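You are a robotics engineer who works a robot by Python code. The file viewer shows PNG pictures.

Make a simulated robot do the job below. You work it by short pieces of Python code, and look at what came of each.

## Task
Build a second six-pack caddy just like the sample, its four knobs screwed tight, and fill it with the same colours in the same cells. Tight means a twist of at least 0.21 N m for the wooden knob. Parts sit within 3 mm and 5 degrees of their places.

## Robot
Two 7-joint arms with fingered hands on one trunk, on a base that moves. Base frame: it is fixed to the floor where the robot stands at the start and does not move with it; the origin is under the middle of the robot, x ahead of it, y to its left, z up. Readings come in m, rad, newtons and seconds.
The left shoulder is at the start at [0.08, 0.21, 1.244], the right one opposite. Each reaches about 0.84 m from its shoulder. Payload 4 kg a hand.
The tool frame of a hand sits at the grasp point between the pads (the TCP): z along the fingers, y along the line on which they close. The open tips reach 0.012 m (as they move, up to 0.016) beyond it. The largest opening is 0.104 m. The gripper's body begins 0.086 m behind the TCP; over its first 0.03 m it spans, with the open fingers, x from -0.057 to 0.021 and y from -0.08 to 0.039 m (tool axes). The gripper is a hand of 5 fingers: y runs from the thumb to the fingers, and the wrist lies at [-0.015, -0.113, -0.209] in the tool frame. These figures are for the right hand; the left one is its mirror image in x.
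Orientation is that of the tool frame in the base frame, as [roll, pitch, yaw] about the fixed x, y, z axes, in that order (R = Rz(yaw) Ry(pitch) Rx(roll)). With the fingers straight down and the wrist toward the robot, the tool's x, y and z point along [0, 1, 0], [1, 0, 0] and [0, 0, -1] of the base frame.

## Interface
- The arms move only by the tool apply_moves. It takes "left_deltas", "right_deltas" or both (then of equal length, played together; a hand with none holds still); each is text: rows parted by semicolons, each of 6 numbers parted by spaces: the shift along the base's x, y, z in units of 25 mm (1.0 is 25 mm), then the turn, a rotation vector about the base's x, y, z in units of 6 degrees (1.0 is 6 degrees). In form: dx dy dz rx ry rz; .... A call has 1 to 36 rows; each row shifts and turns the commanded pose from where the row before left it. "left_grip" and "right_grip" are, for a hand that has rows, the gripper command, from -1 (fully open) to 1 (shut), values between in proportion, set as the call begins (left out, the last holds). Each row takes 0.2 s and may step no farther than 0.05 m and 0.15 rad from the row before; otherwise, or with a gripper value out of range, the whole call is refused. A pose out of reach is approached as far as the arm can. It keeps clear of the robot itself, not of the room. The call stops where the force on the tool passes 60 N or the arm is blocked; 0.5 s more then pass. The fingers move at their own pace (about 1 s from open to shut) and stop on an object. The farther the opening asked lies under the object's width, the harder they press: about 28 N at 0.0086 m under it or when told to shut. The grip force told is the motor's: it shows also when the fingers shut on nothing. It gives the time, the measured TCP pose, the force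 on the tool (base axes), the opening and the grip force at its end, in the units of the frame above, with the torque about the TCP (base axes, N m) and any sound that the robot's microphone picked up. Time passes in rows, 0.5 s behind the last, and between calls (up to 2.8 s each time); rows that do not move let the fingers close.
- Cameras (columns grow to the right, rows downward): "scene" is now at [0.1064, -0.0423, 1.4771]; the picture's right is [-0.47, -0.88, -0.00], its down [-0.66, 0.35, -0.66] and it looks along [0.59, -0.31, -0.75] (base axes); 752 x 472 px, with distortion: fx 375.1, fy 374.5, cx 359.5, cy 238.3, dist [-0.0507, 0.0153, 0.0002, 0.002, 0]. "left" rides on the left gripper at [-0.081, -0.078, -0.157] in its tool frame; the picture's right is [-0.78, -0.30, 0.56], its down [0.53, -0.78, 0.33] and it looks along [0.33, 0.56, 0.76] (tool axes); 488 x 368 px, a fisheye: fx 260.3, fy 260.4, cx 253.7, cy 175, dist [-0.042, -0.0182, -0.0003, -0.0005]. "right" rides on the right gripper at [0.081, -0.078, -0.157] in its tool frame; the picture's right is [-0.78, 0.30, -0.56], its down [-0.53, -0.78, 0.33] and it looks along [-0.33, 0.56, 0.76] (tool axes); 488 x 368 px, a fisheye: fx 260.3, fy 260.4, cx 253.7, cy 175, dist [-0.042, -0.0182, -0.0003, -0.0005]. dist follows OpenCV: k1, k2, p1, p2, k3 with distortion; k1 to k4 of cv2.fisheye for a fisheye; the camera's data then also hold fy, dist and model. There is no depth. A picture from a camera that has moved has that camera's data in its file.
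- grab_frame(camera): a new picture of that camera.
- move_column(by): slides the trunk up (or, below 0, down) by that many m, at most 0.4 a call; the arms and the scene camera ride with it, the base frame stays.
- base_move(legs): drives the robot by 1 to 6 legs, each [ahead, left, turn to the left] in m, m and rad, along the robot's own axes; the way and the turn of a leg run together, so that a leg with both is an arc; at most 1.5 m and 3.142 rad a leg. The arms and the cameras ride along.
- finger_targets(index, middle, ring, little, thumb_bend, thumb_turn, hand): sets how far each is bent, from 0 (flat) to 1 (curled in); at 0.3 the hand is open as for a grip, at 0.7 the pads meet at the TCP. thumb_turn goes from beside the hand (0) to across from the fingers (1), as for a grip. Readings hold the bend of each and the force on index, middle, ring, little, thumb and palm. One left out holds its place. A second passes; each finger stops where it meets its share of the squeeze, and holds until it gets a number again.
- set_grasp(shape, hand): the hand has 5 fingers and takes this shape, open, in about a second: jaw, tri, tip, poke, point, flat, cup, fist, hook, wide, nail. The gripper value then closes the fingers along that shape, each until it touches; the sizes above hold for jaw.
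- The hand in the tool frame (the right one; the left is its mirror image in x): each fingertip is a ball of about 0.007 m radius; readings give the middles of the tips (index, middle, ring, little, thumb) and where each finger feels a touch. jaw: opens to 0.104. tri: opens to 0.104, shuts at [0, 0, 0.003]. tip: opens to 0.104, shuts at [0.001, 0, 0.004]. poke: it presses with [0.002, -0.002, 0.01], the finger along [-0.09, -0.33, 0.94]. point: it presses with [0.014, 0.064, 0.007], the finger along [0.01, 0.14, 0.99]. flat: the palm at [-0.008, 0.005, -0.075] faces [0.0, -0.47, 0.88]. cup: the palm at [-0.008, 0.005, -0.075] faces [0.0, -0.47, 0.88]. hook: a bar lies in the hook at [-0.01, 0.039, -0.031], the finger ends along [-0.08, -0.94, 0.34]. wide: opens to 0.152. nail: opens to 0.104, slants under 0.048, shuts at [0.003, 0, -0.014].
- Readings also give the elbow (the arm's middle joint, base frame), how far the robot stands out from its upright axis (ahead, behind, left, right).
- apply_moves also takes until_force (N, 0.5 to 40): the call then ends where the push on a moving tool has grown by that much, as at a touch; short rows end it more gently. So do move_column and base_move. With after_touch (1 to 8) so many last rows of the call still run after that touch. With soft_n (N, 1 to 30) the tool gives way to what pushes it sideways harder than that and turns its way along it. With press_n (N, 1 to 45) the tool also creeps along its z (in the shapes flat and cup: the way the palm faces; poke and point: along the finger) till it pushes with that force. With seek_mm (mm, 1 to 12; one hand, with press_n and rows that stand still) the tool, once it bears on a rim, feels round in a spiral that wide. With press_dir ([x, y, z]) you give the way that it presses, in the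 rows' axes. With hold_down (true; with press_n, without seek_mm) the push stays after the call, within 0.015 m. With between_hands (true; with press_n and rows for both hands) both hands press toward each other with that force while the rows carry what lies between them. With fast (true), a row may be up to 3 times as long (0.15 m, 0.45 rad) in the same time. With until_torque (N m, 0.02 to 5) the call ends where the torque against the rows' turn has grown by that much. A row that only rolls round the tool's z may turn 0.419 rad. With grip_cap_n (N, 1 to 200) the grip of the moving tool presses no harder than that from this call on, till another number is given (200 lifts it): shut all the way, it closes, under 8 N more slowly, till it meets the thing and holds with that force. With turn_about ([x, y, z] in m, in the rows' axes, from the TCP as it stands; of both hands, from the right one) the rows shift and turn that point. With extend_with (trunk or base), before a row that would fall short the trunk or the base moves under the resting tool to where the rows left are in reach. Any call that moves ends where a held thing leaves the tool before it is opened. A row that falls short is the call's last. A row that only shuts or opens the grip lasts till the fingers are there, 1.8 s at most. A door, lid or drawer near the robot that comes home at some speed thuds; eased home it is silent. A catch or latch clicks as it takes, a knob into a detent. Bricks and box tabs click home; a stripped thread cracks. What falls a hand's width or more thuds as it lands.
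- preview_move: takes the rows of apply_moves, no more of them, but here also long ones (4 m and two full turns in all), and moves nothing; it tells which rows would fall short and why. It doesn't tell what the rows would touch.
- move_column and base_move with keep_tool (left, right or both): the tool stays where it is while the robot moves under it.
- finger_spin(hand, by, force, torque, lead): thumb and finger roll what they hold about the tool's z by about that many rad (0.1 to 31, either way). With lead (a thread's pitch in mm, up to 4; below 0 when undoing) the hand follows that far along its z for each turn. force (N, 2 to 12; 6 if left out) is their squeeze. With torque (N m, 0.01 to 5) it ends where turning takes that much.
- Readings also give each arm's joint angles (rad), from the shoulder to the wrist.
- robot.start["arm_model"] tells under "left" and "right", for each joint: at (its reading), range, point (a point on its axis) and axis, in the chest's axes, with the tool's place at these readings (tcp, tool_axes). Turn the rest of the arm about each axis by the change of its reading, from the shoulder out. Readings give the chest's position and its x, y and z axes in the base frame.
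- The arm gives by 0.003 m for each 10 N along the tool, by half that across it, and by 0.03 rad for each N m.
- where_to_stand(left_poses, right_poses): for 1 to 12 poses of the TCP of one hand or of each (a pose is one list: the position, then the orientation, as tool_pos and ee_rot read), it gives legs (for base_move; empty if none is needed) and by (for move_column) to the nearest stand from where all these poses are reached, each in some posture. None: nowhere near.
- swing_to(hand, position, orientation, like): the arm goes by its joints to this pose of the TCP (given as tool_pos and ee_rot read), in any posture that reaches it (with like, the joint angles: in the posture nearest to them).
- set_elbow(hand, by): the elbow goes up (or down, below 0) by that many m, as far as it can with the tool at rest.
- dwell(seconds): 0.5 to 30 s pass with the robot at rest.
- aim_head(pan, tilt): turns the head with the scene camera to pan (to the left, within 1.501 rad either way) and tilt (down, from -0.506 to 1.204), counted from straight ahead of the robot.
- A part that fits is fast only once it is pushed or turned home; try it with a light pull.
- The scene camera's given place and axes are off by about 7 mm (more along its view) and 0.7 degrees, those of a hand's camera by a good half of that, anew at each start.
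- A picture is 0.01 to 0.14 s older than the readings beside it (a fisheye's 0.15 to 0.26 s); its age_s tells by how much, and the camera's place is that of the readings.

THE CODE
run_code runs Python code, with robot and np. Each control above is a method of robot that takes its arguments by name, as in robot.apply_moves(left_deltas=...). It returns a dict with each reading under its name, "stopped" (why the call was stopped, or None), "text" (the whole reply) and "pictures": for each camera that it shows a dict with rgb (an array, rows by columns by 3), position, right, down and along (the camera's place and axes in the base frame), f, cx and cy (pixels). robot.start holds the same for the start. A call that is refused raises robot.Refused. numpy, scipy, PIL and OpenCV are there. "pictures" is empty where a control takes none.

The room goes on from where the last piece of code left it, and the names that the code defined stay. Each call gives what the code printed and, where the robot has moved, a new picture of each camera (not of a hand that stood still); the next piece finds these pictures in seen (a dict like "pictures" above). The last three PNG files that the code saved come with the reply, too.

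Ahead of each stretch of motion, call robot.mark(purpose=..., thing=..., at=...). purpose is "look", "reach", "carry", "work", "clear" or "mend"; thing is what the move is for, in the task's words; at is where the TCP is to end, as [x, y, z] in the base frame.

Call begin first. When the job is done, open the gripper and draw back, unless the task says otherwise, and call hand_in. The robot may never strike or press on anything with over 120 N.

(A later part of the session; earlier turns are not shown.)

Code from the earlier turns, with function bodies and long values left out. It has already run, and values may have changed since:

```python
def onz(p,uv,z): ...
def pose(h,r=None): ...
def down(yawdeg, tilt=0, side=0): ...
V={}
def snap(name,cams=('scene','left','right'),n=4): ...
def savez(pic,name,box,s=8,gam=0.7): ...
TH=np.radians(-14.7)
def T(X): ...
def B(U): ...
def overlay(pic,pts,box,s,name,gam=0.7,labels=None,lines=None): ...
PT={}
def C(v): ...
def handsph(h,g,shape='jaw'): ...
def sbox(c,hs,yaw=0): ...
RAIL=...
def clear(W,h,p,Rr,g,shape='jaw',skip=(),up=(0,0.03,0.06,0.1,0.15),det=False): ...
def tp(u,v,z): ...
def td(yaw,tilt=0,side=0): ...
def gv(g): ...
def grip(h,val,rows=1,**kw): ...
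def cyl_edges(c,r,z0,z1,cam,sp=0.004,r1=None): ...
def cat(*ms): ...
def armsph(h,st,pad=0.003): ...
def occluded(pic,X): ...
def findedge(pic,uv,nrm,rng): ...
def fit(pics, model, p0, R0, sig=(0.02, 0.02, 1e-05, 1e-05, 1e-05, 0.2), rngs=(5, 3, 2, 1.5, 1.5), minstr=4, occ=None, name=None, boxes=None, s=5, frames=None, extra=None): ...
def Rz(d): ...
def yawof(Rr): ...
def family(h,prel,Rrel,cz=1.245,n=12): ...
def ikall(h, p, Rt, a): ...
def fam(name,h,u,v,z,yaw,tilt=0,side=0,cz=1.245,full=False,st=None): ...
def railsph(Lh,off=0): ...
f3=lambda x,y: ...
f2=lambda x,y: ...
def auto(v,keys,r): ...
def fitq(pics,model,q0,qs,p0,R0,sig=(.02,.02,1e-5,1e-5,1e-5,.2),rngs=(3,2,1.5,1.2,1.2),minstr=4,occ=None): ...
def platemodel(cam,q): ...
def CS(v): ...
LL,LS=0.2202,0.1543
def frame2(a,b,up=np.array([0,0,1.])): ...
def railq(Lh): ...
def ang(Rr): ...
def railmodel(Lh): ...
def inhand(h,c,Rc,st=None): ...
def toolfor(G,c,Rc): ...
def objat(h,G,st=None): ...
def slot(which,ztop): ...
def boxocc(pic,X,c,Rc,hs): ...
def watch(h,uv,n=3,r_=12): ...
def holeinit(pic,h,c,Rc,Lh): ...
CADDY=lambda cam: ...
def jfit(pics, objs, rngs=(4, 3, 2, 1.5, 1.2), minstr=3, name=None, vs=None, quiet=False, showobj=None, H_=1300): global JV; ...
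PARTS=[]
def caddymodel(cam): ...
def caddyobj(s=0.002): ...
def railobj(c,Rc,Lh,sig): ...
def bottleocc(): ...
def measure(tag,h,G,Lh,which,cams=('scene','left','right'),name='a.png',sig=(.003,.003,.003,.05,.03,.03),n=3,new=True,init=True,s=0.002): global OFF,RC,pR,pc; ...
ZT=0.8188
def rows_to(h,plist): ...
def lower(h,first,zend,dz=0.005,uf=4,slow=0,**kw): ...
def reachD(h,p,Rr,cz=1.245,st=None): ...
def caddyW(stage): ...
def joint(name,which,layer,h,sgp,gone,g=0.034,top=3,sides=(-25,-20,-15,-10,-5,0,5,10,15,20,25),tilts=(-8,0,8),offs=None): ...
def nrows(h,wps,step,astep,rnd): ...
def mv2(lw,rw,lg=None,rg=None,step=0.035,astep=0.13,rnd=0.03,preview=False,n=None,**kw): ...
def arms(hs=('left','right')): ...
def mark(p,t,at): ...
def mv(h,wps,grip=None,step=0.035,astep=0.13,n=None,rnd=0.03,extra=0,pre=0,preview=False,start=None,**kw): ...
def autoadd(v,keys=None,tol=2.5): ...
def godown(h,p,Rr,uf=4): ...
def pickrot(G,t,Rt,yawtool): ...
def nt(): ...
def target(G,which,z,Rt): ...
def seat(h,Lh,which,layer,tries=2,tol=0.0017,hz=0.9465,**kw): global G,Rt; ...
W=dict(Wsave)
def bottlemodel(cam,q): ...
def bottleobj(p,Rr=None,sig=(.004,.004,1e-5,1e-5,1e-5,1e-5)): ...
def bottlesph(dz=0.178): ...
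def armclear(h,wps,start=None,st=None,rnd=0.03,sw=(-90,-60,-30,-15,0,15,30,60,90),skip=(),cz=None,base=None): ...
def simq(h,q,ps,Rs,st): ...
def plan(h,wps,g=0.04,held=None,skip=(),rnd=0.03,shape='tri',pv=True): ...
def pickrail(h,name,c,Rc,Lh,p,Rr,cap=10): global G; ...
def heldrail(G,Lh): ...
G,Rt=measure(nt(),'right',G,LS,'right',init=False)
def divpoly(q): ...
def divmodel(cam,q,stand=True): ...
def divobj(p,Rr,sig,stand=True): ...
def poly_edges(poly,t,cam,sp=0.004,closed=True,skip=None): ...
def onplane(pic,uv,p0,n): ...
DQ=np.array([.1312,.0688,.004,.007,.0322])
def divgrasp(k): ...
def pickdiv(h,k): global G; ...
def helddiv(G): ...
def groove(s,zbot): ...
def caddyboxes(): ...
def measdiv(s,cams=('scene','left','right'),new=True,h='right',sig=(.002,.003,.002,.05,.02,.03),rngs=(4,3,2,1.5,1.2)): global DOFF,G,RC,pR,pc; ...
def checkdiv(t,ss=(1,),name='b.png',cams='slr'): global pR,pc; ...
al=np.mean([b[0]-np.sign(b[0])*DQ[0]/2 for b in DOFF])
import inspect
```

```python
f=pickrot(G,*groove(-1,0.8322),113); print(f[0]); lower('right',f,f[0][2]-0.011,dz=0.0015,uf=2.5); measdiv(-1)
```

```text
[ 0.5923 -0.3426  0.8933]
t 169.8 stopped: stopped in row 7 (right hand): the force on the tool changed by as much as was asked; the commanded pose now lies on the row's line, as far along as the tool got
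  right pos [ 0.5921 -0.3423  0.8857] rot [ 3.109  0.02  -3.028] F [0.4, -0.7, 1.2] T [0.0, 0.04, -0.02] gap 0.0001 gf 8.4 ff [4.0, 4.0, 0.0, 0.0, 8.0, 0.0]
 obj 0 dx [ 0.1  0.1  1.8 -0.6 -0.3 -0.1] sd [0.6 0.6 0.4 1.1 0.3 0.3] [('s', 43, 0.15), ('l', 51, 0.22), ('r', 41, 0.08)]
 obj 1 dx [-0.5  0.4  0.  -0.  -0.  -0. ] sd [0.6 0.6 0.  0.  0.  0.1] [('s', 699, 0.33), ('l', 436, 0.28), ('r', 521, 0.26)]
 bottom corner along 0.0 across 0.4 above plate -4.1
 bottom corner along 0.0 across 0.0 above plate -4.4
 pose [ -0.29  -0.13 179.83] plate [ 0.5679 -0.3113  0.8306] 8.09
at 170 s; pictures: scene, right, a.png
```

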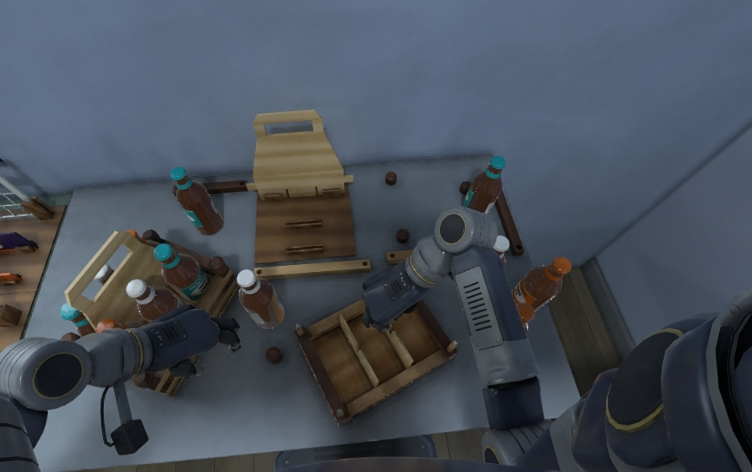

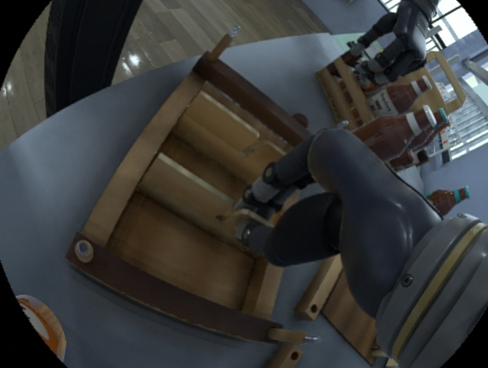

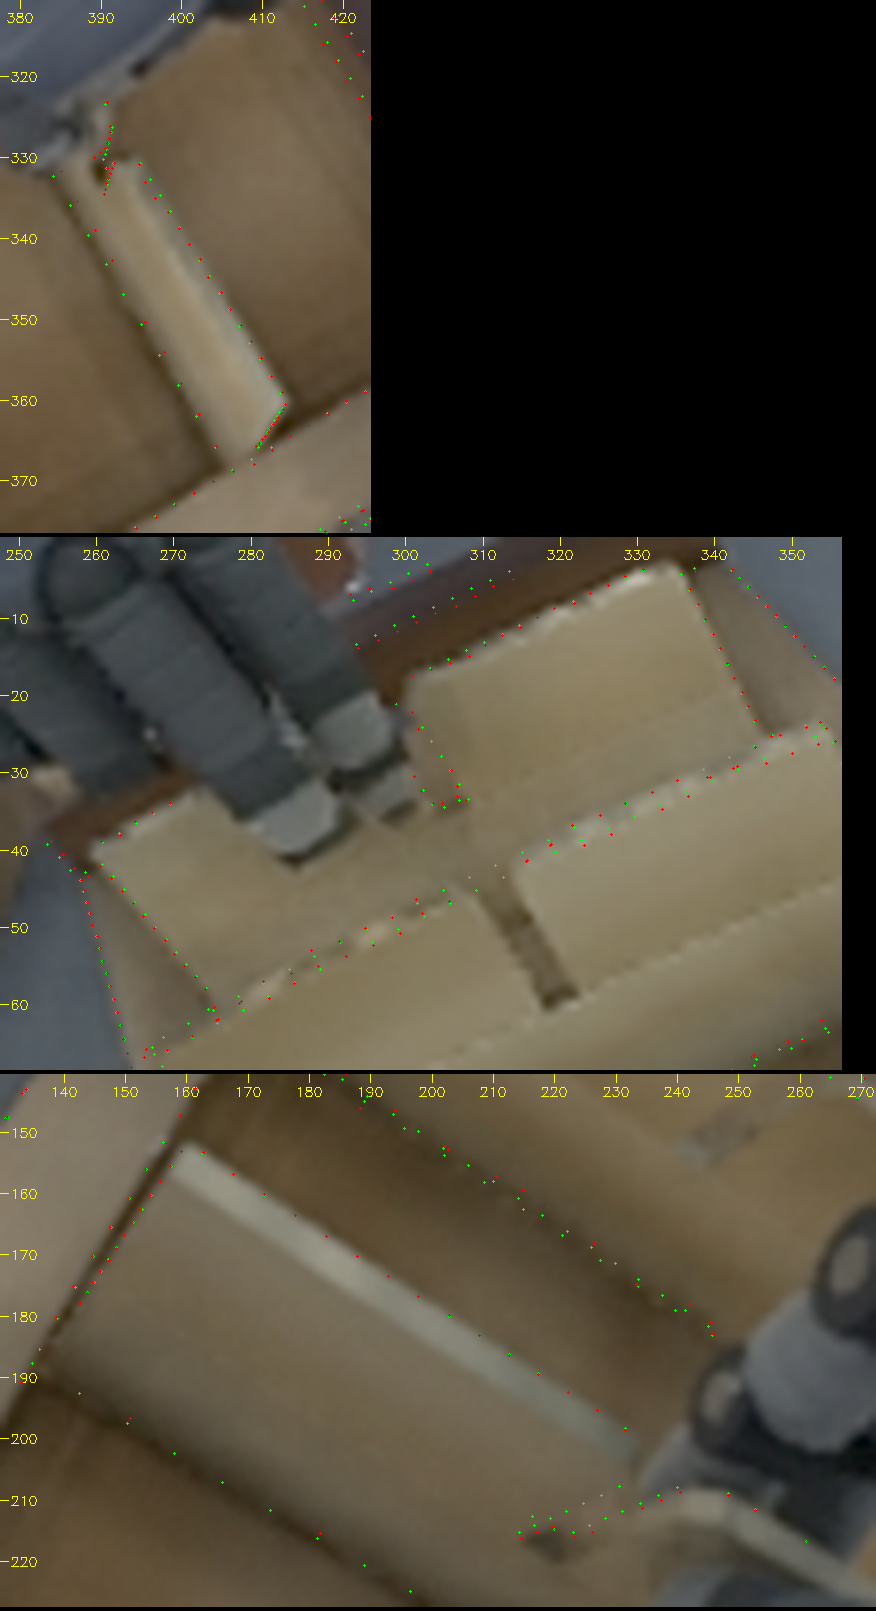

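```python
p,R=pose('right')
mark('clear','cross divider',p+[0,0,0.075])
grip('right',gv(0.028))
mv('right',[(p+[0,0,0.075],R)])
PARTS.append(([0,-0.034,0.0325],[0.0656,0.002,0.0325])); caddyboxes()
t=nt(); snap(t); checkdiv(t,(1,-1))
import inspect
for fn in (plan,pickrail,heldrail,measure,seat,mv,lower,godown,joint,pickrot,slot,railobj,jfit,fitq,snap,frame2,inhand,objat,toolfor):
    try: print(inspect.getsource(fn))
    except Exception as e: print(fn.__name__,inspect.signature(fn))
```

```text
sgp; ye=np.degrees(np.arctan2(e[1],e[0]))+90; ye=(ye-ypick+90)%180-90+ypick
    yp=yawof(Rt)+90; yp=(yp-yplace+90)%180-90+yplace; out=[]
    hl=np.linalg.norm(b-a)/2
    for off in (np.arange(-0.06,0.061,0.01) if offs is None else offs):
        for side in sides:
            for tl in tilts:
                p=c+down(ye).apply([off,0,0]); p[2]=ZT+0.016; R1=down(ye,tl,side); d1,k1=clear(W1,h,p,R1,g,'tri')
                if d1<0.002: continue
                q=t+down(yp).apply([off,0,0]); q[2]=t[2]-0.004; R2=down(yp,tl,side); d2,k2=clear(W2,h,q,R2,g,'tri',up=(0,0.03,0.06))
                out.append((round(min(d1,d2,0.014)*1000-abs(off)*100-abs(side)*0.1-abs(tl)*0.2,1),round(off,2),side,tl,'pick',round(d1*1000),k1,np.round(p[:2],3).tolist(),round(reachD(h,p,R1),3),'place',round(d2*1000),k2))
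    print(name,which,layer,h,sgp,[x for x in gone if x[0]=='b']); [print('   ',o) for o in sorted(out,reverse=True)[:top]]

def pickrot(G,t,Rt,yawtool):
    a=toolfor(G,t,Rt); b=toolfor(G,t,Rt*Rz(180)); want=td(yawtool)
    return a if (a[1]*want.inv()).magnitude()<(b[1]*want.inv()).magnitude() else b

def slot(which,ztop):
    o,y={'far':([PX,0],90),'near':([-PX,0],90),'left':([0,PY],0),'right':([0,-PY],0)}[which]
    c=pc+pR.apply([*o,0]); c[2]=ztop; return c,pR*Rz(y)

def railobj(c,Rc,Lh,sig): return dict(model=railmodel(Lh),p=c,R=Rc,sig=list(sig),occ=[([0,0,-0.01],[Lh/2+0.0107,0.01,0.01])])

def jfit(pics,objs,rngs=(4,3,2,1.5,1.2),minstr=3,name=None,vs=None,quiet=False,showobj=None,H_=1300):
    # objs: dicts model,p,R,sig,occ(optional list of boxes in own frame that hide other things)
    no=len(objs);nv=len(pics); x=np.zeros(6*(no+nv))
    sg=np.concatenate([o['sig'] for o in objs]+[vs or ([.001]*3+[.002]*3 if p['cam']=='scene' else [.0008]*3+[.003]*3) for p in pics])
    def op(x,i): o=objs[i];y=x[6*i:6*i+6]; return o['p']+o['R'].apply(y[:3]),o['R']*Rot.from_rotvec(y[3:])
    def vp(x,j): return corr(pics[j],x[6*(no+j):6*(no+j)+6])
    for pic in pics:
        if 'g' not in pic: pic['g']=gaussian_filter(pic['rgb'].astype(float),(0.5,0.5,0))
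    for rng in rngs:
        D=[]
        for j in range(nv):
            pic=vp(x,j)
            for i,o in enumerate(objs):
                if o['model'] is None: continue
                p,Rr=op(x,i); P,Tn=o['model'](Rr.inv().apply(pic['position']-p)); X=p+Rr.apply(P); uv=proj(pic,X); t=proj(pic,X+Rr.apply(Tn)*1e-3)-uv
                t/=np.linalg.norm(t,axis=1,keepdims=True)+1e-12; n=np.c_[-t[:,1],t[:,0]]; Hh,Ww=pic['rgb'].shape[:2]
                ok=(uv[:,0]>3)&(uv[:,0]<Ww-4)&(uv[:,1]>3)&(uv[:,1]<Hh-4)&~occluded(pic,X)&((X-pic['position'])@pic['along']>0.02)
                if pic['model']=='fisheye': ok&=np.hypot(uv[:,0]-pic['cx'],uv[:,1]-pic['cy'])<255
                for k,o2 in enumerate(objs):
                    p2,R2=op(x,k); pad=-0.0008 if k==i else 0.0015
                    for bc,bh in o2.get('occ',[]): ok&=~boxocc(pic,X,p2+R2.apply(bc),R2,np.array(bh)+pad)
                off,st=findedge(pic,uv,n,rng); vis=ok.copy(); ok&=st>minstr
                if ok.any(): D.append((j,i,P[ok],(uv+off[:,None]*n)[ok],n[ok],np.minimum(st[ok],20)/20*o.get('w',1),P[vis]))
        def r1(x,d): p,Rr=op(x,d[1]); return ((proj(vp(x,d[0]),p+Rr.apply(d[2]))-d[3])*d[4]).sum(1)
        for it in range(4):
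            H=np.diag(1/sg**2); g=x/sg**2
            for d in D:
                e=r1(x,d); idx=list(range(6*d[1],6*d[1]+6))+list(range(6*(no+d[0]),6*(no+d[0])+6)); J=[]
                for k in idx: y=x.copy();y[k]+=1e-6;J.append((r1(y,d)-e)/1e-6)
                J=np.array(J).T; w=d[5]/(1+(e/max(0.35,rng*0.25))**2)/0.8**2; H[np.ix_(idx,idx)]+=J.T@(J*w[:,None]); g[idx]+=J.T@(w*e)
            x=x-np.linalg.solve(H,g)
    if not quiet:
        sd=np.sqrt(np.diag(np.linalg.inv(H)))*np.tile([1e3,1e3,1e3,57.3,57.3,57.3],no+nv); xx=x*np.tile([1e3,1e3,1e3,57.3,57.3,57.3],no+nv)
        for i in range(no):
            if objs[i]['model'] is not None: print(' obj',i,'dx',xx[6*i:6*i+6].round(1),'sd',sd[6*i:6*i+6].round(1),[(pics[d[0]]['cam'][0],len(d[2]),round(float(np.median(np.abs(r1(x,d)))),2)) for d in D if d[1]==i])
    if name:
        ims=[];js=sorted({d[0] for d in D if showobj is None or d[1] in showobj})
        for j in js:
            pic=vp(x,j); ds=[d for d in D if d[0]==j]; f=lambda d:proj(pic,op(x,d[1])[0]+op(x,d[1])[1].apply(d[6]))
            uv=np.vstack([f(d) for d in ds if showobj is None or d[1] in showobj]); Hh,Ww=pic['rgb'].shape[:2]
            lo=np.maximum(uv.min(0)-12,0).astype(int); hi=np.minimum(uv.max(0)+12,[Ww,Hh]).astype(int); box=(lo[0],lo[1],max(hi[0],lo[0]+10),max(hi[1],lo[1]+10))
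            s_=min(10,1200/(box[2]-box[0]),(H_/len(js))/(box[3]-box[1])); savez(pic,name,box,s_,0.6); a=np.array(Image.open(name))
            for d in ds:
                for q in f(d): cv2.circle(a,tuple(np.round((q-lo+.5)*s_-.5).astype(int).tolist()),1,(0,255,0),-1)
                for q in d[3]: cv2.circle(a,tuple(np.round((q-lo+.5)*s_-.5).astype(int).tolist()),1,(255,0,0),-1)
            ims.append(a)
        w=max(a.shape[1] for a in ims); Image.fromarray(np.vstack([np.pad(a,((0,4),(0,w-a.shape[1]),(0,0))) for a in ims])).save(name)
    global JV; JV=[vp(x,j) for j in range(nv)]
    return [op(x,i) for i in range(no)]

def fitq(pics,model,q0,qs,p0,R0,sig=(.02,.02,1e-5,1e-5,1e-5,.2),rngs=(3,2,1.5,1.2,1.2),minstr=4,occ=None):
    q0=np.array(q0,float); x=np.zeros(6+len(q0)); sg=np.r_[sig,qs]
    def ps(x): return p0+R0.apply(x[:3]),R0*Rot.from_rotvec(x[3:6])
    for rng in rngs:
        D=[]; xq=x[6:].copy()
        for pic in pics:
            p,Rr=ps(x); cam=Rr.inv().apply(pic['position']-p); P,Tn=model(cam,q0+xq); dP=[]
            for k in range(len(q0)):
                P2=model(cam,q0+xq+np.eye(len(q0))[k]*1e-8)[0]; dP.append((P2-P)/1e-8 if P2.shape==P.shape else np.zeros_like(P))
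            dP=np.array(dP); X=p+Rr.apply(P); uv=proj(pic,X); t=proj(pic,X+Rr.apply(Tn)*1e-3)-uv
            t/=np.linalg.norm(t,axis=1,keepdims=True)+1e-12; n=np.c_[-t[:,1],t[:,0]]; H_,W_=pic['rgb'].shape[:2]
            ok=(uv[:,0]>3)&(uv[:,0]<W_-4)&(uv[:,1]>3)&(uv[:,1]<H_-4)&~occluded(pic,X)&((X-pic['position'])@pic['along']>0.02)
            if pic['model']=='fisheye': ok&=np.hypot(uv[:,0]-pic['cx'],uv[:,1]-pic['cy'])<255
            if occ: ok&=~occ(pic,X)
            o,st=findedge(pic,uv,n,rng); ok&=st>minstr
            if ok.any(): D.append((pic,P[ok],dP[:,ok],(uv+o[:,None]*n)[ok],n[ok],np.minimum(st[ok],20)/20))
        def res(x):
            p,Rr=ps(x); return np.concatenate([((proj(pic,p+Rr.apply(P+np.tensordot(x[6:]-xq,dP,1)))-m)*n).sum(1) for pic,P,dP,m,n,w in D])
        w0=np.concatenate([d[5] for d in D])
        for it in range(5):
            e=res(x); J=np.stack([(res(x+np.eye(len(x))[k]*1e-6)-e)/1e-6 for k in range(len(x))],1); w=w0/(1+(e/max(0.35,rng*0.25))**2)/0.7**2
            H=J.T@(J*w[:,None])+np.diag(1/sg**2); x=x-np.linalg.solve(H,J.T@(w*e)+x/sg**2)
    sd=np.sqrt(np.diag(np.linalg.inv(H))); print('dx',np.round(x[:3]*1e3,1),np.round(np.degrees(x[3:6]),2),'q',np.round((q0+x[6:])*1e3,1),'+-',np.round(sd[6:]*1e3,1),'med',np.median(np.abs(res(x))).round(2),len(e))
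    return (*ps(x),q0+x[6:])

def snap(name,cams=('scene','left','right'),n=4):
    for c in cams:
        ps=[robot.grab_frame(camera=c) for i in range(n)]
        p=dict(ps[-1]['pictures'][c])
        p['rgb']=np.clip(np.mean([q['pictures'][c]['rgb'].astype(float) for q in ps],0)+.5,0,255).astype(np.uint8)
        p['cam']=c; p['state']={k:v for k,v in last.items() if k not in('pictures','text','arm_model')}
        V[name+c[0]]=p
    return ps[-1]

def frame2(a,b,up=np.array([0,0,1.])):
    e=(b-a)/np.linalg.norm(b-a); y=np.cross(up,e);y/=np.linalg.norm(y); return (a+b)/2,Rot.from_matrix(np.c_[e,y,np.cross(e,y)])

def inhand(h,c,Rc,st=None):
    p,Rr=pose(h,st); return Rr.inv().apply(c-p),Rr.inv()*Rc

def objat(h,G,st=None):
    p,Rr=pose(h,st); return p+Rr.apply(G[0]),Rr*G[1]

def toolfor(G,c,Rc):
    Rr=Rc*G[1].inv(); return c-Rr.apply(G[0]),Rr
at 173 s; pictures: scene, right, b.png
```

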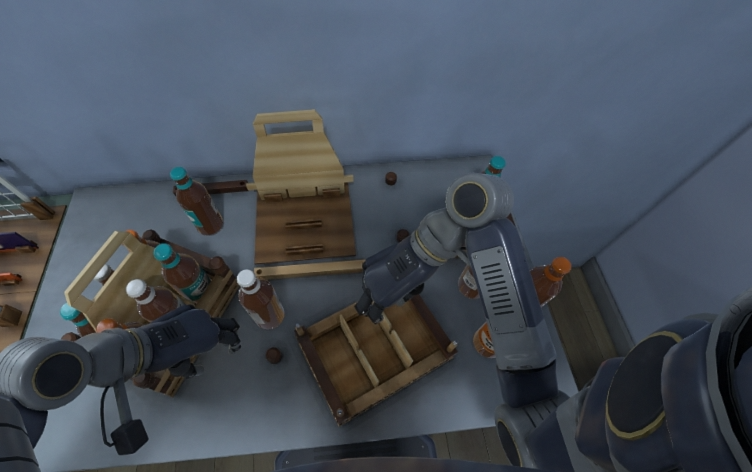

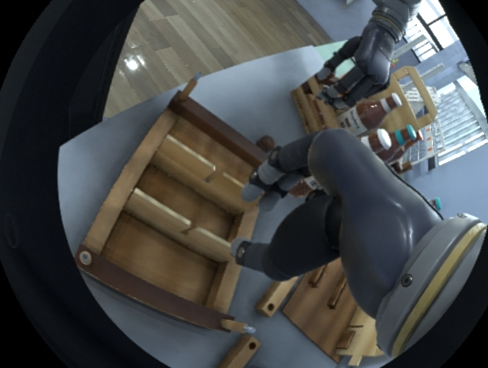

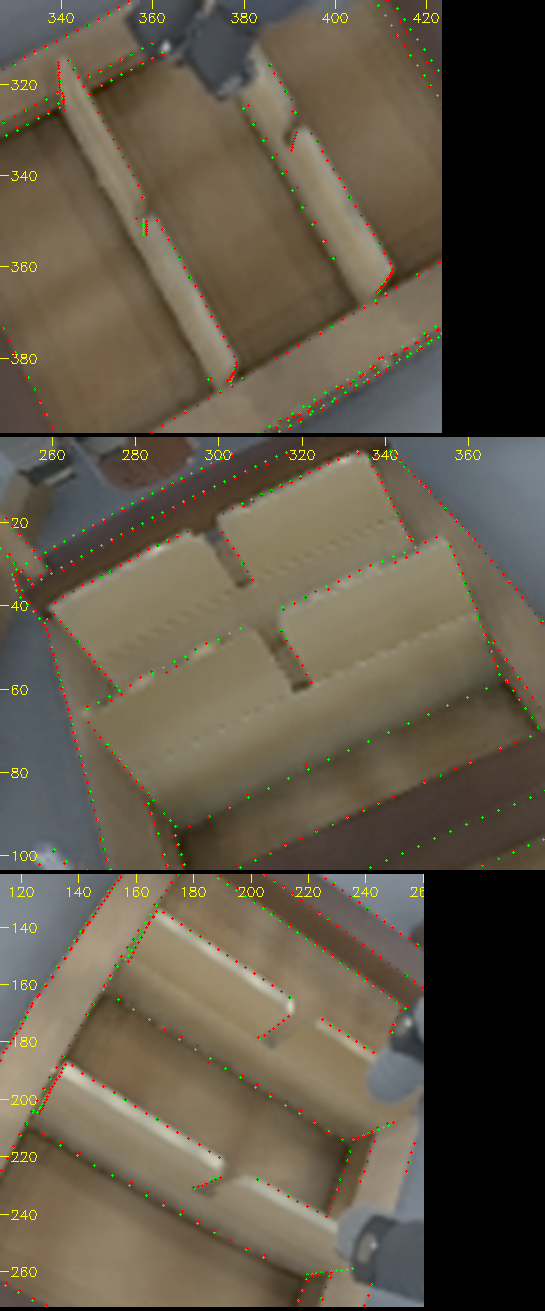

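```python
checkdiv(t,(1,-1))
```

```text
obj 0 dx [-0.1  0.1  0.1  0.1  0.   0.1] sd [0.5 0.4 0.3 0.5 0.2 0.2] [('s', 67, 0.09), ('l', 62, 0.23), ('r', 48, 0.12)]
 obj 1 dx [ 0.4 -0.1  0.  -0.2 -0.  -0.3] sd [0.5 0.4 0.3 0.5 0.2 0.2] [('s', 40, 0.1), ('l', 60, 0.17), ('r', 52, 0.13)]
 obj 2 dx [ 0.1 -0.1  0.   0.  -0.   0. ] sd [0.5 0.4 0.  0.  0.  0.1] [('s', 584, 0.36), ('l', 390, 0.33), ('r', 483, 0.34)]
div 1 bottom [-0.1 34.2 -3.4] top [-0.1 34.1 65.4] [0.07 0.01 0.14]
div -1 bottom [  0.4 -33.9  -3.5] top [  0.3 -33.7  65.3] [-0.23 -0.04 -0.27]
at 173 s; pictures: b.png
```

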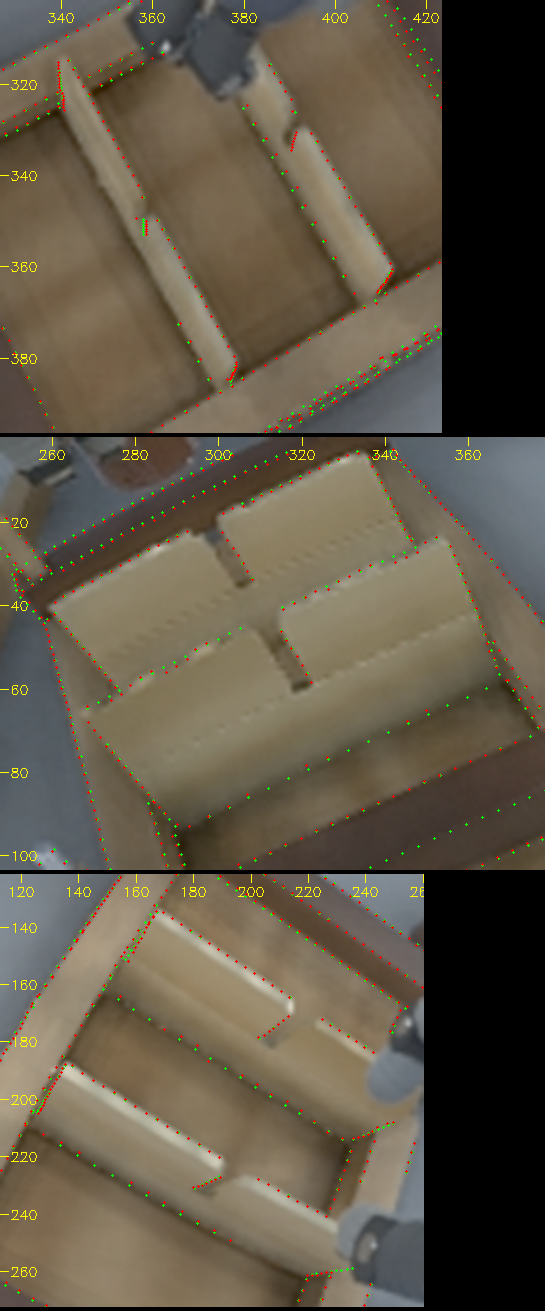

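```python
pic=C(t+'s')
savez(pic,'a.png',(235,95,385,295),6,0.7)
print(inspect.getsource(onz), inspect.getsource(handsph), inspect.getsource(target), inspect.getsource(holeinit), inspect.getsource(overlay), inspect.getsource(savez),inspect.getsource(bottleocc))
print([k for k in V.keys()][-60:])
```

```text
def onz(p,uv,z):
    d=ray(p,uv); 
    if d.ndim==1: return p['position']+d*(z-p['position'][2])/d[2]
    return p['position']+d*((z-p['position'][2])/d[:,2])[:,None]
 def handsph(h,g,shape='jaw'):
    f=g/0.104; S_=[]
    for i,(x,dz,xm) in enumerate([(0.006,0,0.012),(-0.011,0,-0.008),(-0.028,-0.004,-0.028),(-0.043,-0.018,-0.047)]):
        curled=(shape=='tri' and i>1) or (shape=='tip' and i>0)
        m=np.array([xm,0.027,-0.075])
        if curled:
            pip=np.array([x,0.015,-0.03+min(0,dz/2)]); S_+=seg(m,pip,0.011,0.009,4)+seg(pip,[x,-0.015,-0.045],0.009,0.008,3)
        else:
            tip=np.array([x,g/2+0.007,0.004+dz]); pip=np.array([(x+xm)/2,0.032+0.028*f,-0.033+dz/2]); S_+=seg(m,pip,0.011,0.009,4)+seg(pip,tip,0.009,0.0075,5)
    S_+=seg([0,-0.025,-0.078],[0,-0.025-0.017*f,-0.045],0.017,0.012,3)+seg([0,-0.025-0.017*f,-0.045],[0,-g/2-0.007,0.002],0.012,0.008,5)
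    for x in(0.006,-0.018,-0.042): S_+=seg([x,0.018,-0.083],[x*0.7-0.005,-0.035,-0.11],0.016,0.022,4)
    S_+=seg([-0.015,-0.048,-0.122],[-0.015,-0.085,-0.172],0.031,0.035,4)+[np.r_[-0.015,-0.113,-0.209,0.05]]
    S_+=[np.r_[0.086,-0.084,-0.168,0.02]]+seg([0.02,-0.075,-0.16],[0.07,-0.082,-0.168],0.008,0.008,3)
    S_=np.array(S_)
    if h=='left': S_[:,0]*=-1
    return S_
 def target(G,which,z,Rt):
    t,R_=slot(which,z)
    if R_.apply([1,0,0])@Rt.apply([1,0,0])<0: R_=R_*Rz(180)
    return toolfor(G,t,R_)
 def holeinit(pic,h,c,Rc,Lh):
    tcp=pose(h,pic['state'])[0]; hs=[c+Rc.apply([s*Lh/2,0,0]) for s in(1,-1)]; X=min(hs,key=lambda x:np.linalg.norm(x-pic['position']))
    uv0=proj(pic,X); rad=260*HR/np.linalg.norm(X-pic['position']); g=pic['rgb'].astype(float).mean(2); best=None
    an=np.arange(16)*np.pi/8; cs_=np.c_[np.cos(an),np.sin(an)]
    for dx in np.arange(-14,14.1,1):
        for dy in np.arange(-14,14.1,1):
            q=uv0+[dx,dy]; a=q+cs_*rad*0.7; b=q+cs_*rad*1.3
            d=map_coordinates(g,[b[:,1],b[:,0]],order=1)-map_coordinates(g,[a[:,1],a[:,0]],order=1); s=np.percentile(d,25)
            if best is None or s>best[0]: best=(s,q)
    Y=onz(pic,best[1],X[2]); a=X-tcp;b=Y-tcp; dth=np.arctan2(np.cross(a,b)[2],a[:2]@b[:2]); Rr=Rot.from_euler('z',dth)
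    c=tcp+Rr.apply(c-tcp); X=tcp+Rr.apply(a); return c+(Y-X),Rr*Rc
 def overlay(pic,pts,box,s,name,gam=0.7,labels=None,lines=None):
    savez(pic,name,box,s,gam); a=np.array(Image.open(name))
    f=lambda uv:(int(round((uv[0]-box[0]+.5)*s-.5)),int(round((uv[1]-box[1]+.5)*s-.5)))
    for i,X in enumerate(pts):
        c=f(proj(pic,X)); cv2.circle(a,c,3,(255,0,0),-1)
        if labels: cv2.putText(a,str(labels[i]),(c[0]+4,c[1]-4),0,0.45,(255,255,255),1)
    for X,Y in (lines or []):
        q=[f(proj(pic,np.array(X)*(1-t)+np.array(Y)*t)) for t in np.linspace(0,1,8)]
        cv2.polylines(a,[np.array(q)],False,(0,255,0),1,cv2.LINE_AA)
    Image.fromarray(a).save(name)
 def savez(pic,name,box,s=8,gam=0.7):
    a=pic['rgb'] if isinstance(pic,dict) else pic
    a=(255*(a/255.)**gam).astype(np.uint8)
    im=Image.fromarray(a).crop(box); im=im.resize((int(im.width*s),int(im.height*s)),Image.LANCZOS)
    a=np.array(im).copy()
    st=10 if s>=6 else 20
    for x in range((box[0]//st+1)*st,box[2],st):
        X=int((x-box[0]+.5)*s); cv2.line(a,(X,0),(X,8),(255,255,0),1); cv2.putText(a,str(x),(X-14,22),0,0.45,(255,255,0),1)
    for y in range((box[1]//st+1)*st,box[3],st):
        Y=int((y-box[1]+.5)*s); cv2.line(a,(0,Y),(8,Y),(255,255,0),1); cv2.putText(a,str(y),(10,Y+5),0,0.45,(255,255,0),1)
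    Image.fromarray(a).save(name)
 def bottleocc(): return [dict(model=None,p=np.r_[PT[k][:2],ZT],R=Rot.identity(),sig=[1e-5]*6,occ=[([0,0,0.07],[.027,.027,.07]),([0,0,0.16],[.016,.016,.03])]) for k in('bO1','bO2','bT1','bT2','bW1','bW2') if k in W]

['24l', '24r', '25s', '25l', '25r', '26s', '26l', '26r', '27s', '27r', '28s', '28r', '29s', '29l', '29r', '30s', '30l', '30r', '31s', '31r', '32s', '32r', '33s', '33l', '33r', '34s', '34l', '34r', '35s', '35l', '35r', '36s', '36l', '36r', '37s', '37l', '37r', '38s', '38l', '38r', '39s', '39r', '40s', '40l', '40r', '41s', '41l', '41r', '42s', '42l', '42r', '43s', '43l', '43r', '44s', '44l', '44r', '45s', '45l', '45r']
at 173 s; pictures: a.png
```

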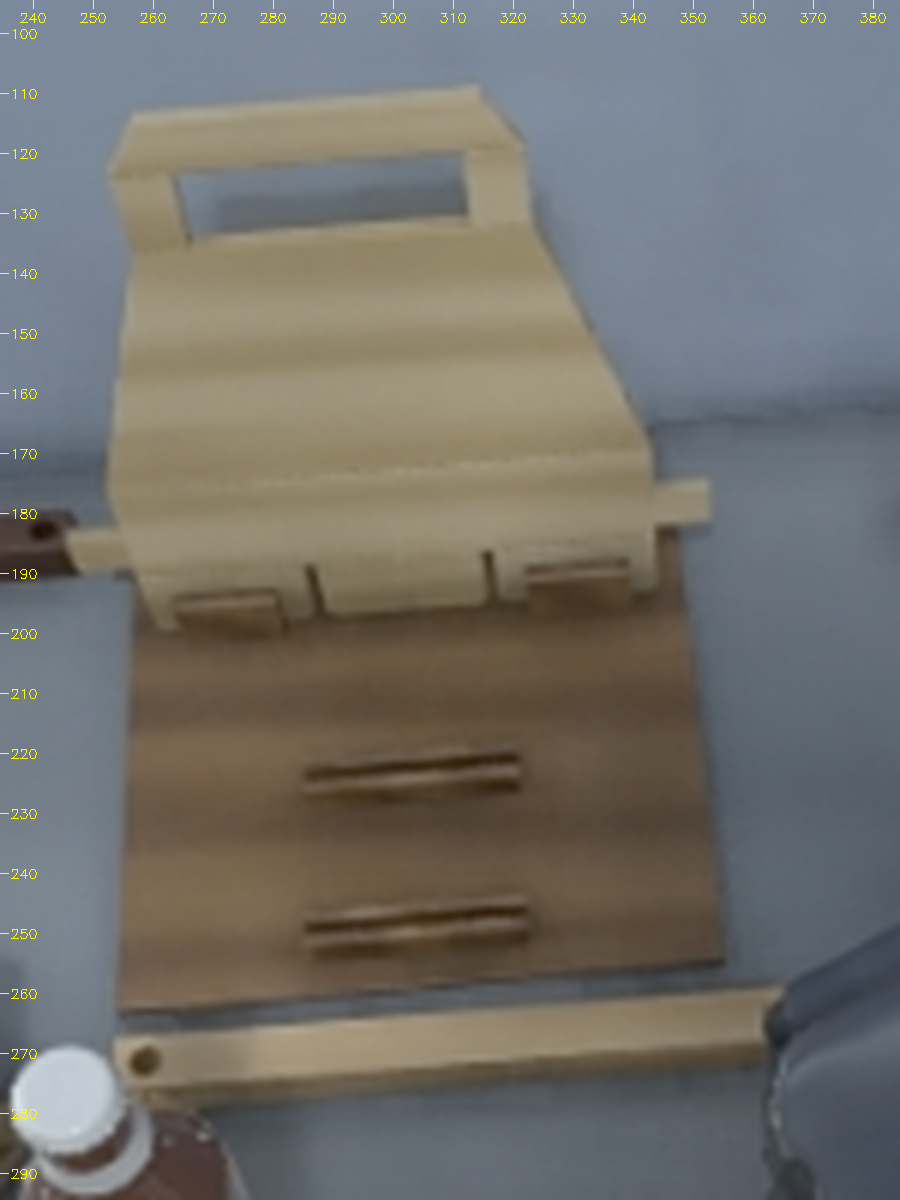

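```python
for uv in [(254.5,263),(355.3,255),(285.5,252.5),(322.5,250.5)]:
    print(uv,T(onz(pic,np.array(uv),ZT)).round(4),T(onz(pic,np.array(uv),ZT+0.005)).round(4))
c,Rc=frame2(PT['LR2r'],PT['LR2l'])
c,Rc=jfit([C(t+'s'),C(t+'r'),C(t+'l')],[railobj(c,Rc,LL,[.004,.004,.0005,1e-5,1e-5,.03])]+bottleocc(),name='a.png')[0]
print(T(c),yawof(Rc)-np.degrees(TH),ang(Rc))
```

```text
(254.5, 263) [0.8366 0.0747 0.8188] [0.834  0.0735 0.8238]
(355.3, 255) [ 0.8332 -0.1439  0.8188] [ 0.8306 -0.1437  0.8238]
(285.5, 252.5) [0.8554 0.0075 0.8188] [0.8526 0.0067 0.8238]
(322.5, 250.5) [ 0.8518 -0.0735  0.8188] [ 0.8491 -0.0737  0.8238]
 obj 0 dx [ 0.6  0.2 -0.1 -0.  -0.  -0.2] sd [1.  1.1 0.5 0.  0.  0.2] [('s', 145, 0.12), ('r', 84, 0.19), ('l', 110, 0.17)]
[ 0.8022 -0.0496  0.8401] 88.81844662629888 [ 0.   -0.01 74.12]
at 173 s; pictures: a.png
```

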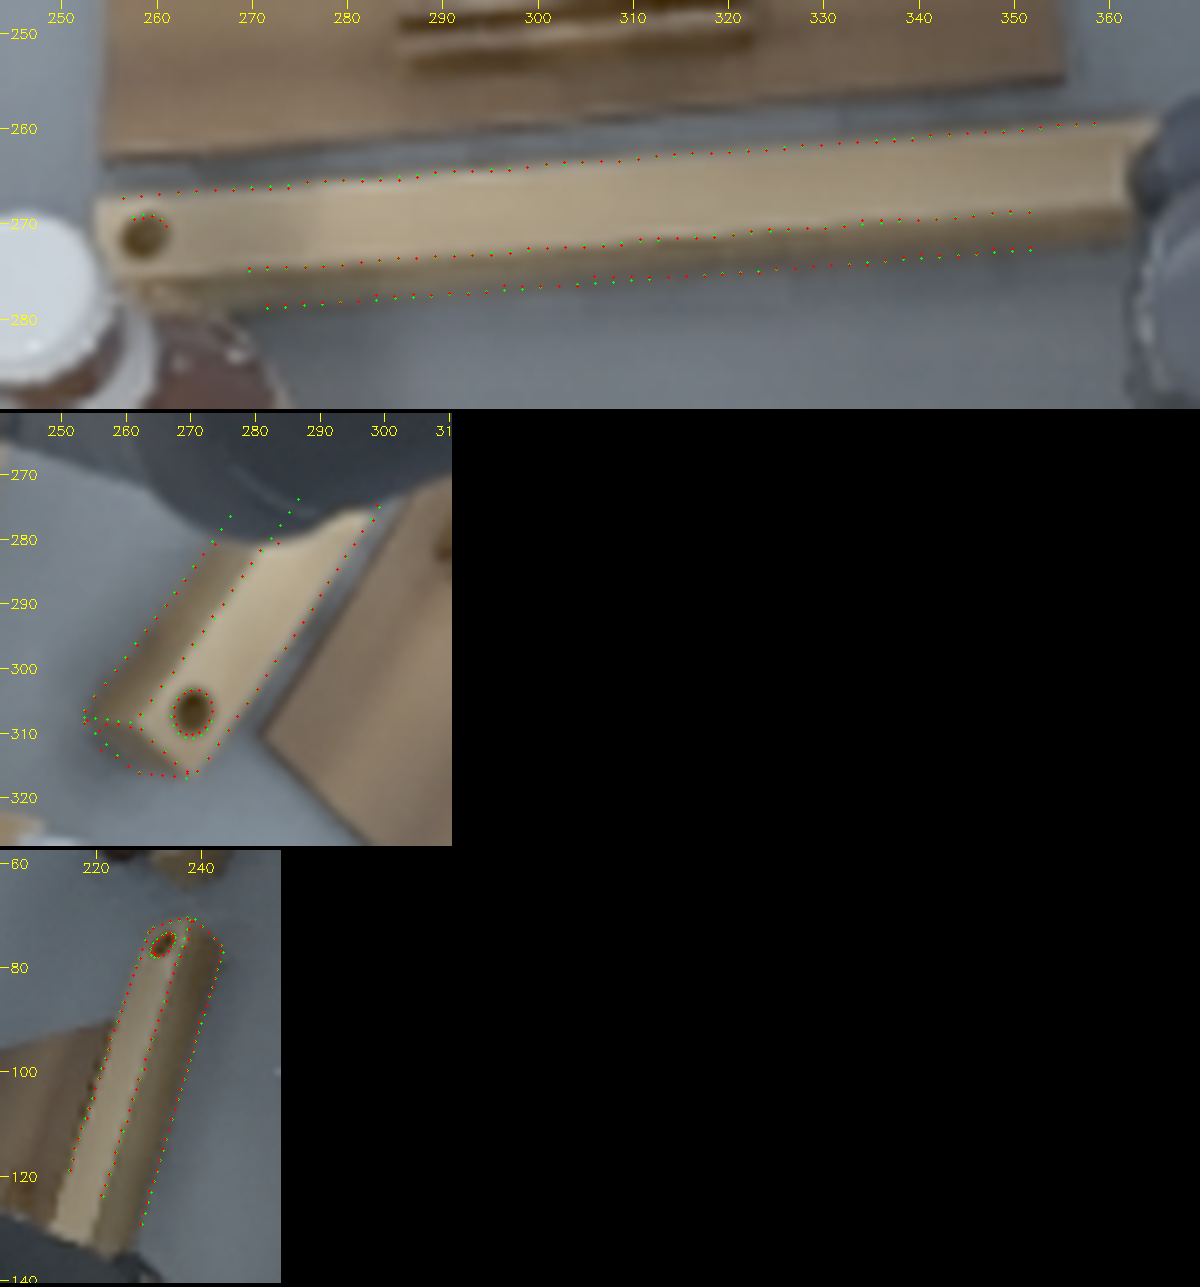

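```python
LR2c=(c,Rc)
W['cstand']=sbox([0.945,-0.036,ZT+0.001],[0.111,0.11,0.003],np.radians(-0.9))
W['cstand1']=sbox([0.862,-0.034,ZT+0.008],[0.010,0.042,0.010],np.radians(-0.9))
print(RAIL)
joint('LR2','far',3,'right',(0,23),['cstand'],top=8,offs=np.arange(-0.04,0.041,0.01))
joint('LR2','far',3,'left',(0,23),['cstand'],top=4,offs=np.arange(-0.04,0.041,0.01))
joint('LR3','near',3,'right',(0,23),['LR2'],top=8,offs=np.arange(-0.04,0.041,0.01))
arms()
```

```text
{'LR1': ('LR1l', 'LR1r'), 'LR2': ('LR2l', 'LR2r'), 'LR3': ('LR3l', 'LR3r'), 'LR4': ('LR4f', 'LR4b'), 'DR1': ('DR1l', 'DR1r'), 'DR2': ('DR2f', 'DR2b'), 'DR3': ('DR3f', 'DR3b'), 'DR4': ('DR4f', 'DR4b')}
LR2 far 3 right (0, 23) []
    (10.5, 0.0, 15, 8, 'pick', 14, 'cstand1', [0.803, -0.049], 0.371, 'place', 39, 'tC')
    (9.7, 0.0, 20, 8, 'pick', 13, 'cstand1', [0.803, -0.049], 0.367, 'place', 32, 'tC')
    (9.5, -0.01, 15, 8, 'pick', 14, 'cstand1', [0.803, -0.059], 0.366, 'place', 30, 'tC')
    (9.4, -0.02, 10, 8, 'pick', 15, 'cstand1', [0.803, -0.069], 0.366, 'place', 26, 'tC')
    (9.1, -0.02, 10, 0, 'pick', 12, 'cstand1', [0.803, -0.069], 0.373, 'place', 27, 'tC')
    (9.1, -0.03, 5, 0, 'pick', 13, 'cstand1', [0.803, -0.079], 0.375, 'place', 20, 'tC')
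    (8.9, 0.0, 15, 0, 'pick', 10, 'cstand1', [0.803, -0.049], 0.377, 'place', 40, 'tC')
    (8.9, -0.02, 15, 8, 'pick', 14, 'cstand1', [0.803, -0.069], 0.361, 'place', 22, 'tC')
LR2 far 3 left (0, 23) []
    (12.4, 0.0, 0, 8, 'pick', 15, 'cstand1', [0.803, -0.049], 0.343, 'place', 54, 'tB')
    (12.2, 0.0, 0, 0, 'pick', 12, 'cstand1', [0.803, -0.049], 0.351, 'place', 54, 'tB')
    (11.9, 0.0, 5, 8, 'pick', 14, 'cstand1', [0.803, -0.049], 0.35, 'place', 58, 'tB')
    (11.4, 0.0, 10, 8, 'pick', 14, 'cstand1', [0.803, -0.049], 0.36, 'place', 62, 'tB')
LR3 near 3 right (0, 23) []
    (12.0, 0.0, -20, 0, 'pick', 20, 'bW1', [0.813, -0.329], 0.334, 'place', 67, 'tA')
    (11.5, 0.01, -15, 0, 'pick', 20, 'bW1', [0.813, -0.319], 0.33, 'place', 65, 'tA')
    (11.5, 0.0, -15, 0, 'pick', 13, 'bW1', [0.813, -0.329], 0.329, 'place', 67, 'tD')
    (11.5, 0.0, -25, 0, 'pick', 27, 'bW1', [0.813, -0.329], 0.34, 'place', 59, 'tA')
    (11.4, 0.0, -10, -8, 'pick', 17, 'bW1', [0.813, -0.329], 0.344, 'place', 63, 'tD')
    (11.0, 0.02, -10, 0, 'pick', 20, 'bW1', [0.813, -0.309], 0.328, 'place', 63, 'tA')
    (11.0, 0.01, -20, 0, 'pick', 27, 'bW1', [0.813, -0.319], 0.335, 'place', 58, 'tA')
    (10.9, 0.0, -15, -8, 'pick', 26, 'bW1', [0.813, -0.329], 0.345, 'place', 68, 'tD')
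   left q [-0.965, -1.012, 0.82, 2.236, 1.114, -0.941, -0.771] elbow [0.282 0.317 1.182] tcp [0.61  0.101 0.949] chest 1.3304
   right q [0.661, 0.126, -0.803, 1.892, 0.843, -1.99, -1.468] elbow [ 0.45  -0.338  1.031] tcp [ 0.659 -0.179  0.962] chest 1.3304
at 173 s; pictures: none, as the robot has not moved
```

```python
c,Rc=LR2c
ye=yawof(Rc)-np.degrees(TH)-90
Rg=td(ye,4,15); pg=np.r_[c[:2],0.8340]+td(ye).apply([-0.004,0,0]); hov=pg+[0,0,0.042]
print(clear(W,'right',T(pg),down(ye,4,15),0.036,'tri',skip=('LR2',),det=True))
wps=[(tp(0.745,-0.125,0.975),td(40,4,12)),(hov+[0,0,0.05],Rg),(hov,Rg)]
plan('right',wps,0.036,skip=('LR2',))
```

```text
[(1, 'cstand'), (12, 'cstand1'), (20, 'bW2'), (52, 'cp4')]
hand clear [(34, 'cstand1', 56), (41, 'cstand', 56), (42, 'bW2', 56), (59, 'cp5', 0)] of 57
arm clear [(66, 'bO2'), (95, 'tD'), (112, 'cp5')] end q [ 0.23  0.13 -1.02  1.55 -0.29 -0.97  1.  ] elbow [ 0.46 -0.33  1.03]
20 every row is in reach
at 173 s; pictures: scene
```

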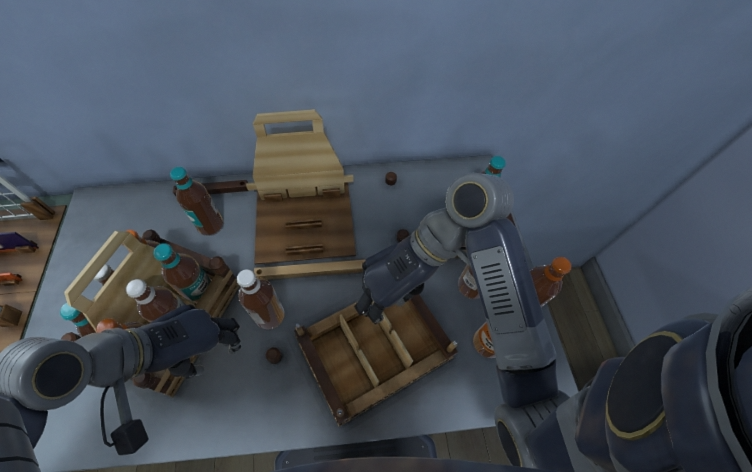

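```python
pg[2]=0.8355; hov=pg+[0,0,0.042]
wps=[(tp(0.745,-0.125,0.975),td(40,4,12)),(hov+[0,0,0.05],Rg),(hov,Rg)]
mark('reach','long rail',pg)
mv('right',wps,grip=gv(0.036),grip_cap_n=10)
t=nt(); snap(t,n=3)
c,Rc=jfit([C(t+'s'),C(t+'r'),C(t+'l')],[railobj(c,Rc,LL,[.004,.004,.0005,1e-5,1e-5,.03])]+bottleocc(),name='a.png')[0]
print(T(c),ang(Rc))
```

```text
t 177.1 stopped: None
  right pos [ 0.7611 -0.2575  0.876 ] rot [ 3.069 -0.264  1.316] F [-0.1, -0.1, 0.2] T [0.0, 0.0, 0.0] gap 0.0353 gf 0.0 ff [0.0, 0.1, 0.1, 0.0, 0.0, 0.1]
 obj 0 dx [-0.6 -0.6 -0.2 -0.  -0.  -0. ] sd [1.  0.9 0.5 0.  0.  0.2] [('s', 26, 0.15), ('r', 129, 0.14), ('l', 99, 0.17)]
[ 0.8028 -0.0502  0.84  ] [ 0.   -0.01 74.09]
at 177 s; pictures: scene, right, a.png
```

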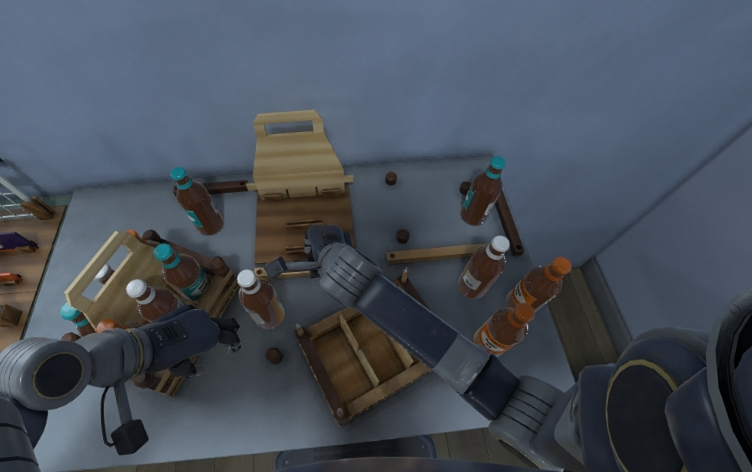

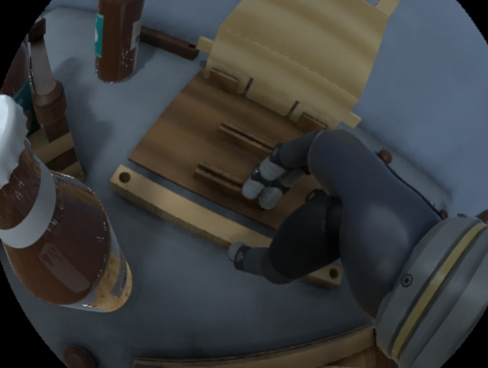

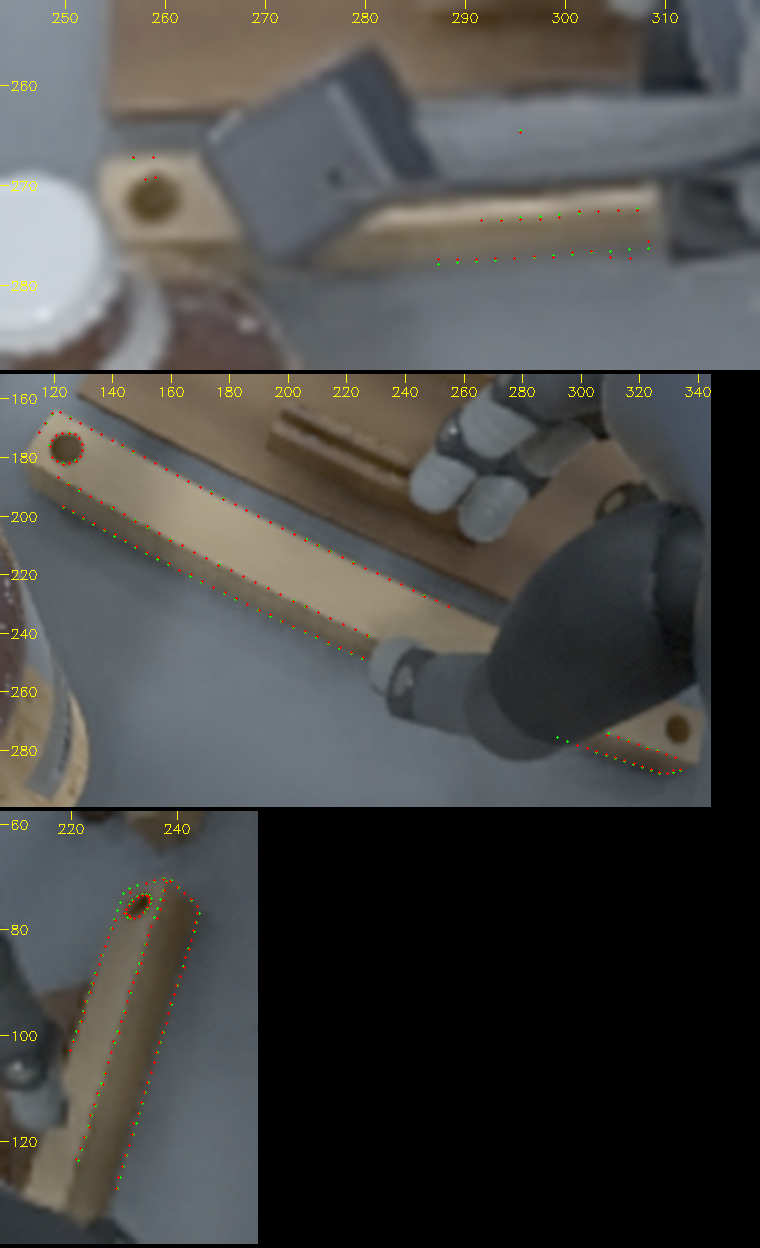

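```python
tH1=t
pg=np.r_[c[:2],0.8355]+td(ye).apply([-0.004,0,0])
ok=pickrail('right','LR2',c,Rc,LL,pg,Rg)
if ok:
    tq,Rt=slot('far',0.951)
    if Rt.apply([1,0,0])@Rc.apply([1,0,0])<0: Rt=Rt*Rz(180)
    f=toolfor(G,tq,Rt); p,R=pose('right')
    wps=[(p+[0,0,0.05],R),(p+B([0,-0.03,0.125]),R),(f[0]+[0,0,0.02],f[1]),f]
    plan('right',wps,0.02,held=heldrail(G,LL),skip=('cstand',))
```

```text
t 179.2 stopped: None
  right pos [ 0.7627 -0.2542  0.837 ] rot [ 3.065 -0.262  1.31 ] F [-0.7, 0.5, 2.6] T [-0.07, -0.1, -0.03] gap 0.0353 gf 0.1 ff [0.0, 3.0, 0.0, 0.0, 0.0, 0.1]
TOUCH t: 179.2
left_tool_pos: [0.6162, -0.0564, 0.9493]
left_ee_rot: [-3.139, 0.008, 0.36]
left_ft_force: [1.5, 0.0, -0.3]
left_torque: [0.02, -0.02, -0.01]
left_finger_gap: 0.0412
left_grip_force: 0.1
left
at 179 s; pictures: scene, right
```

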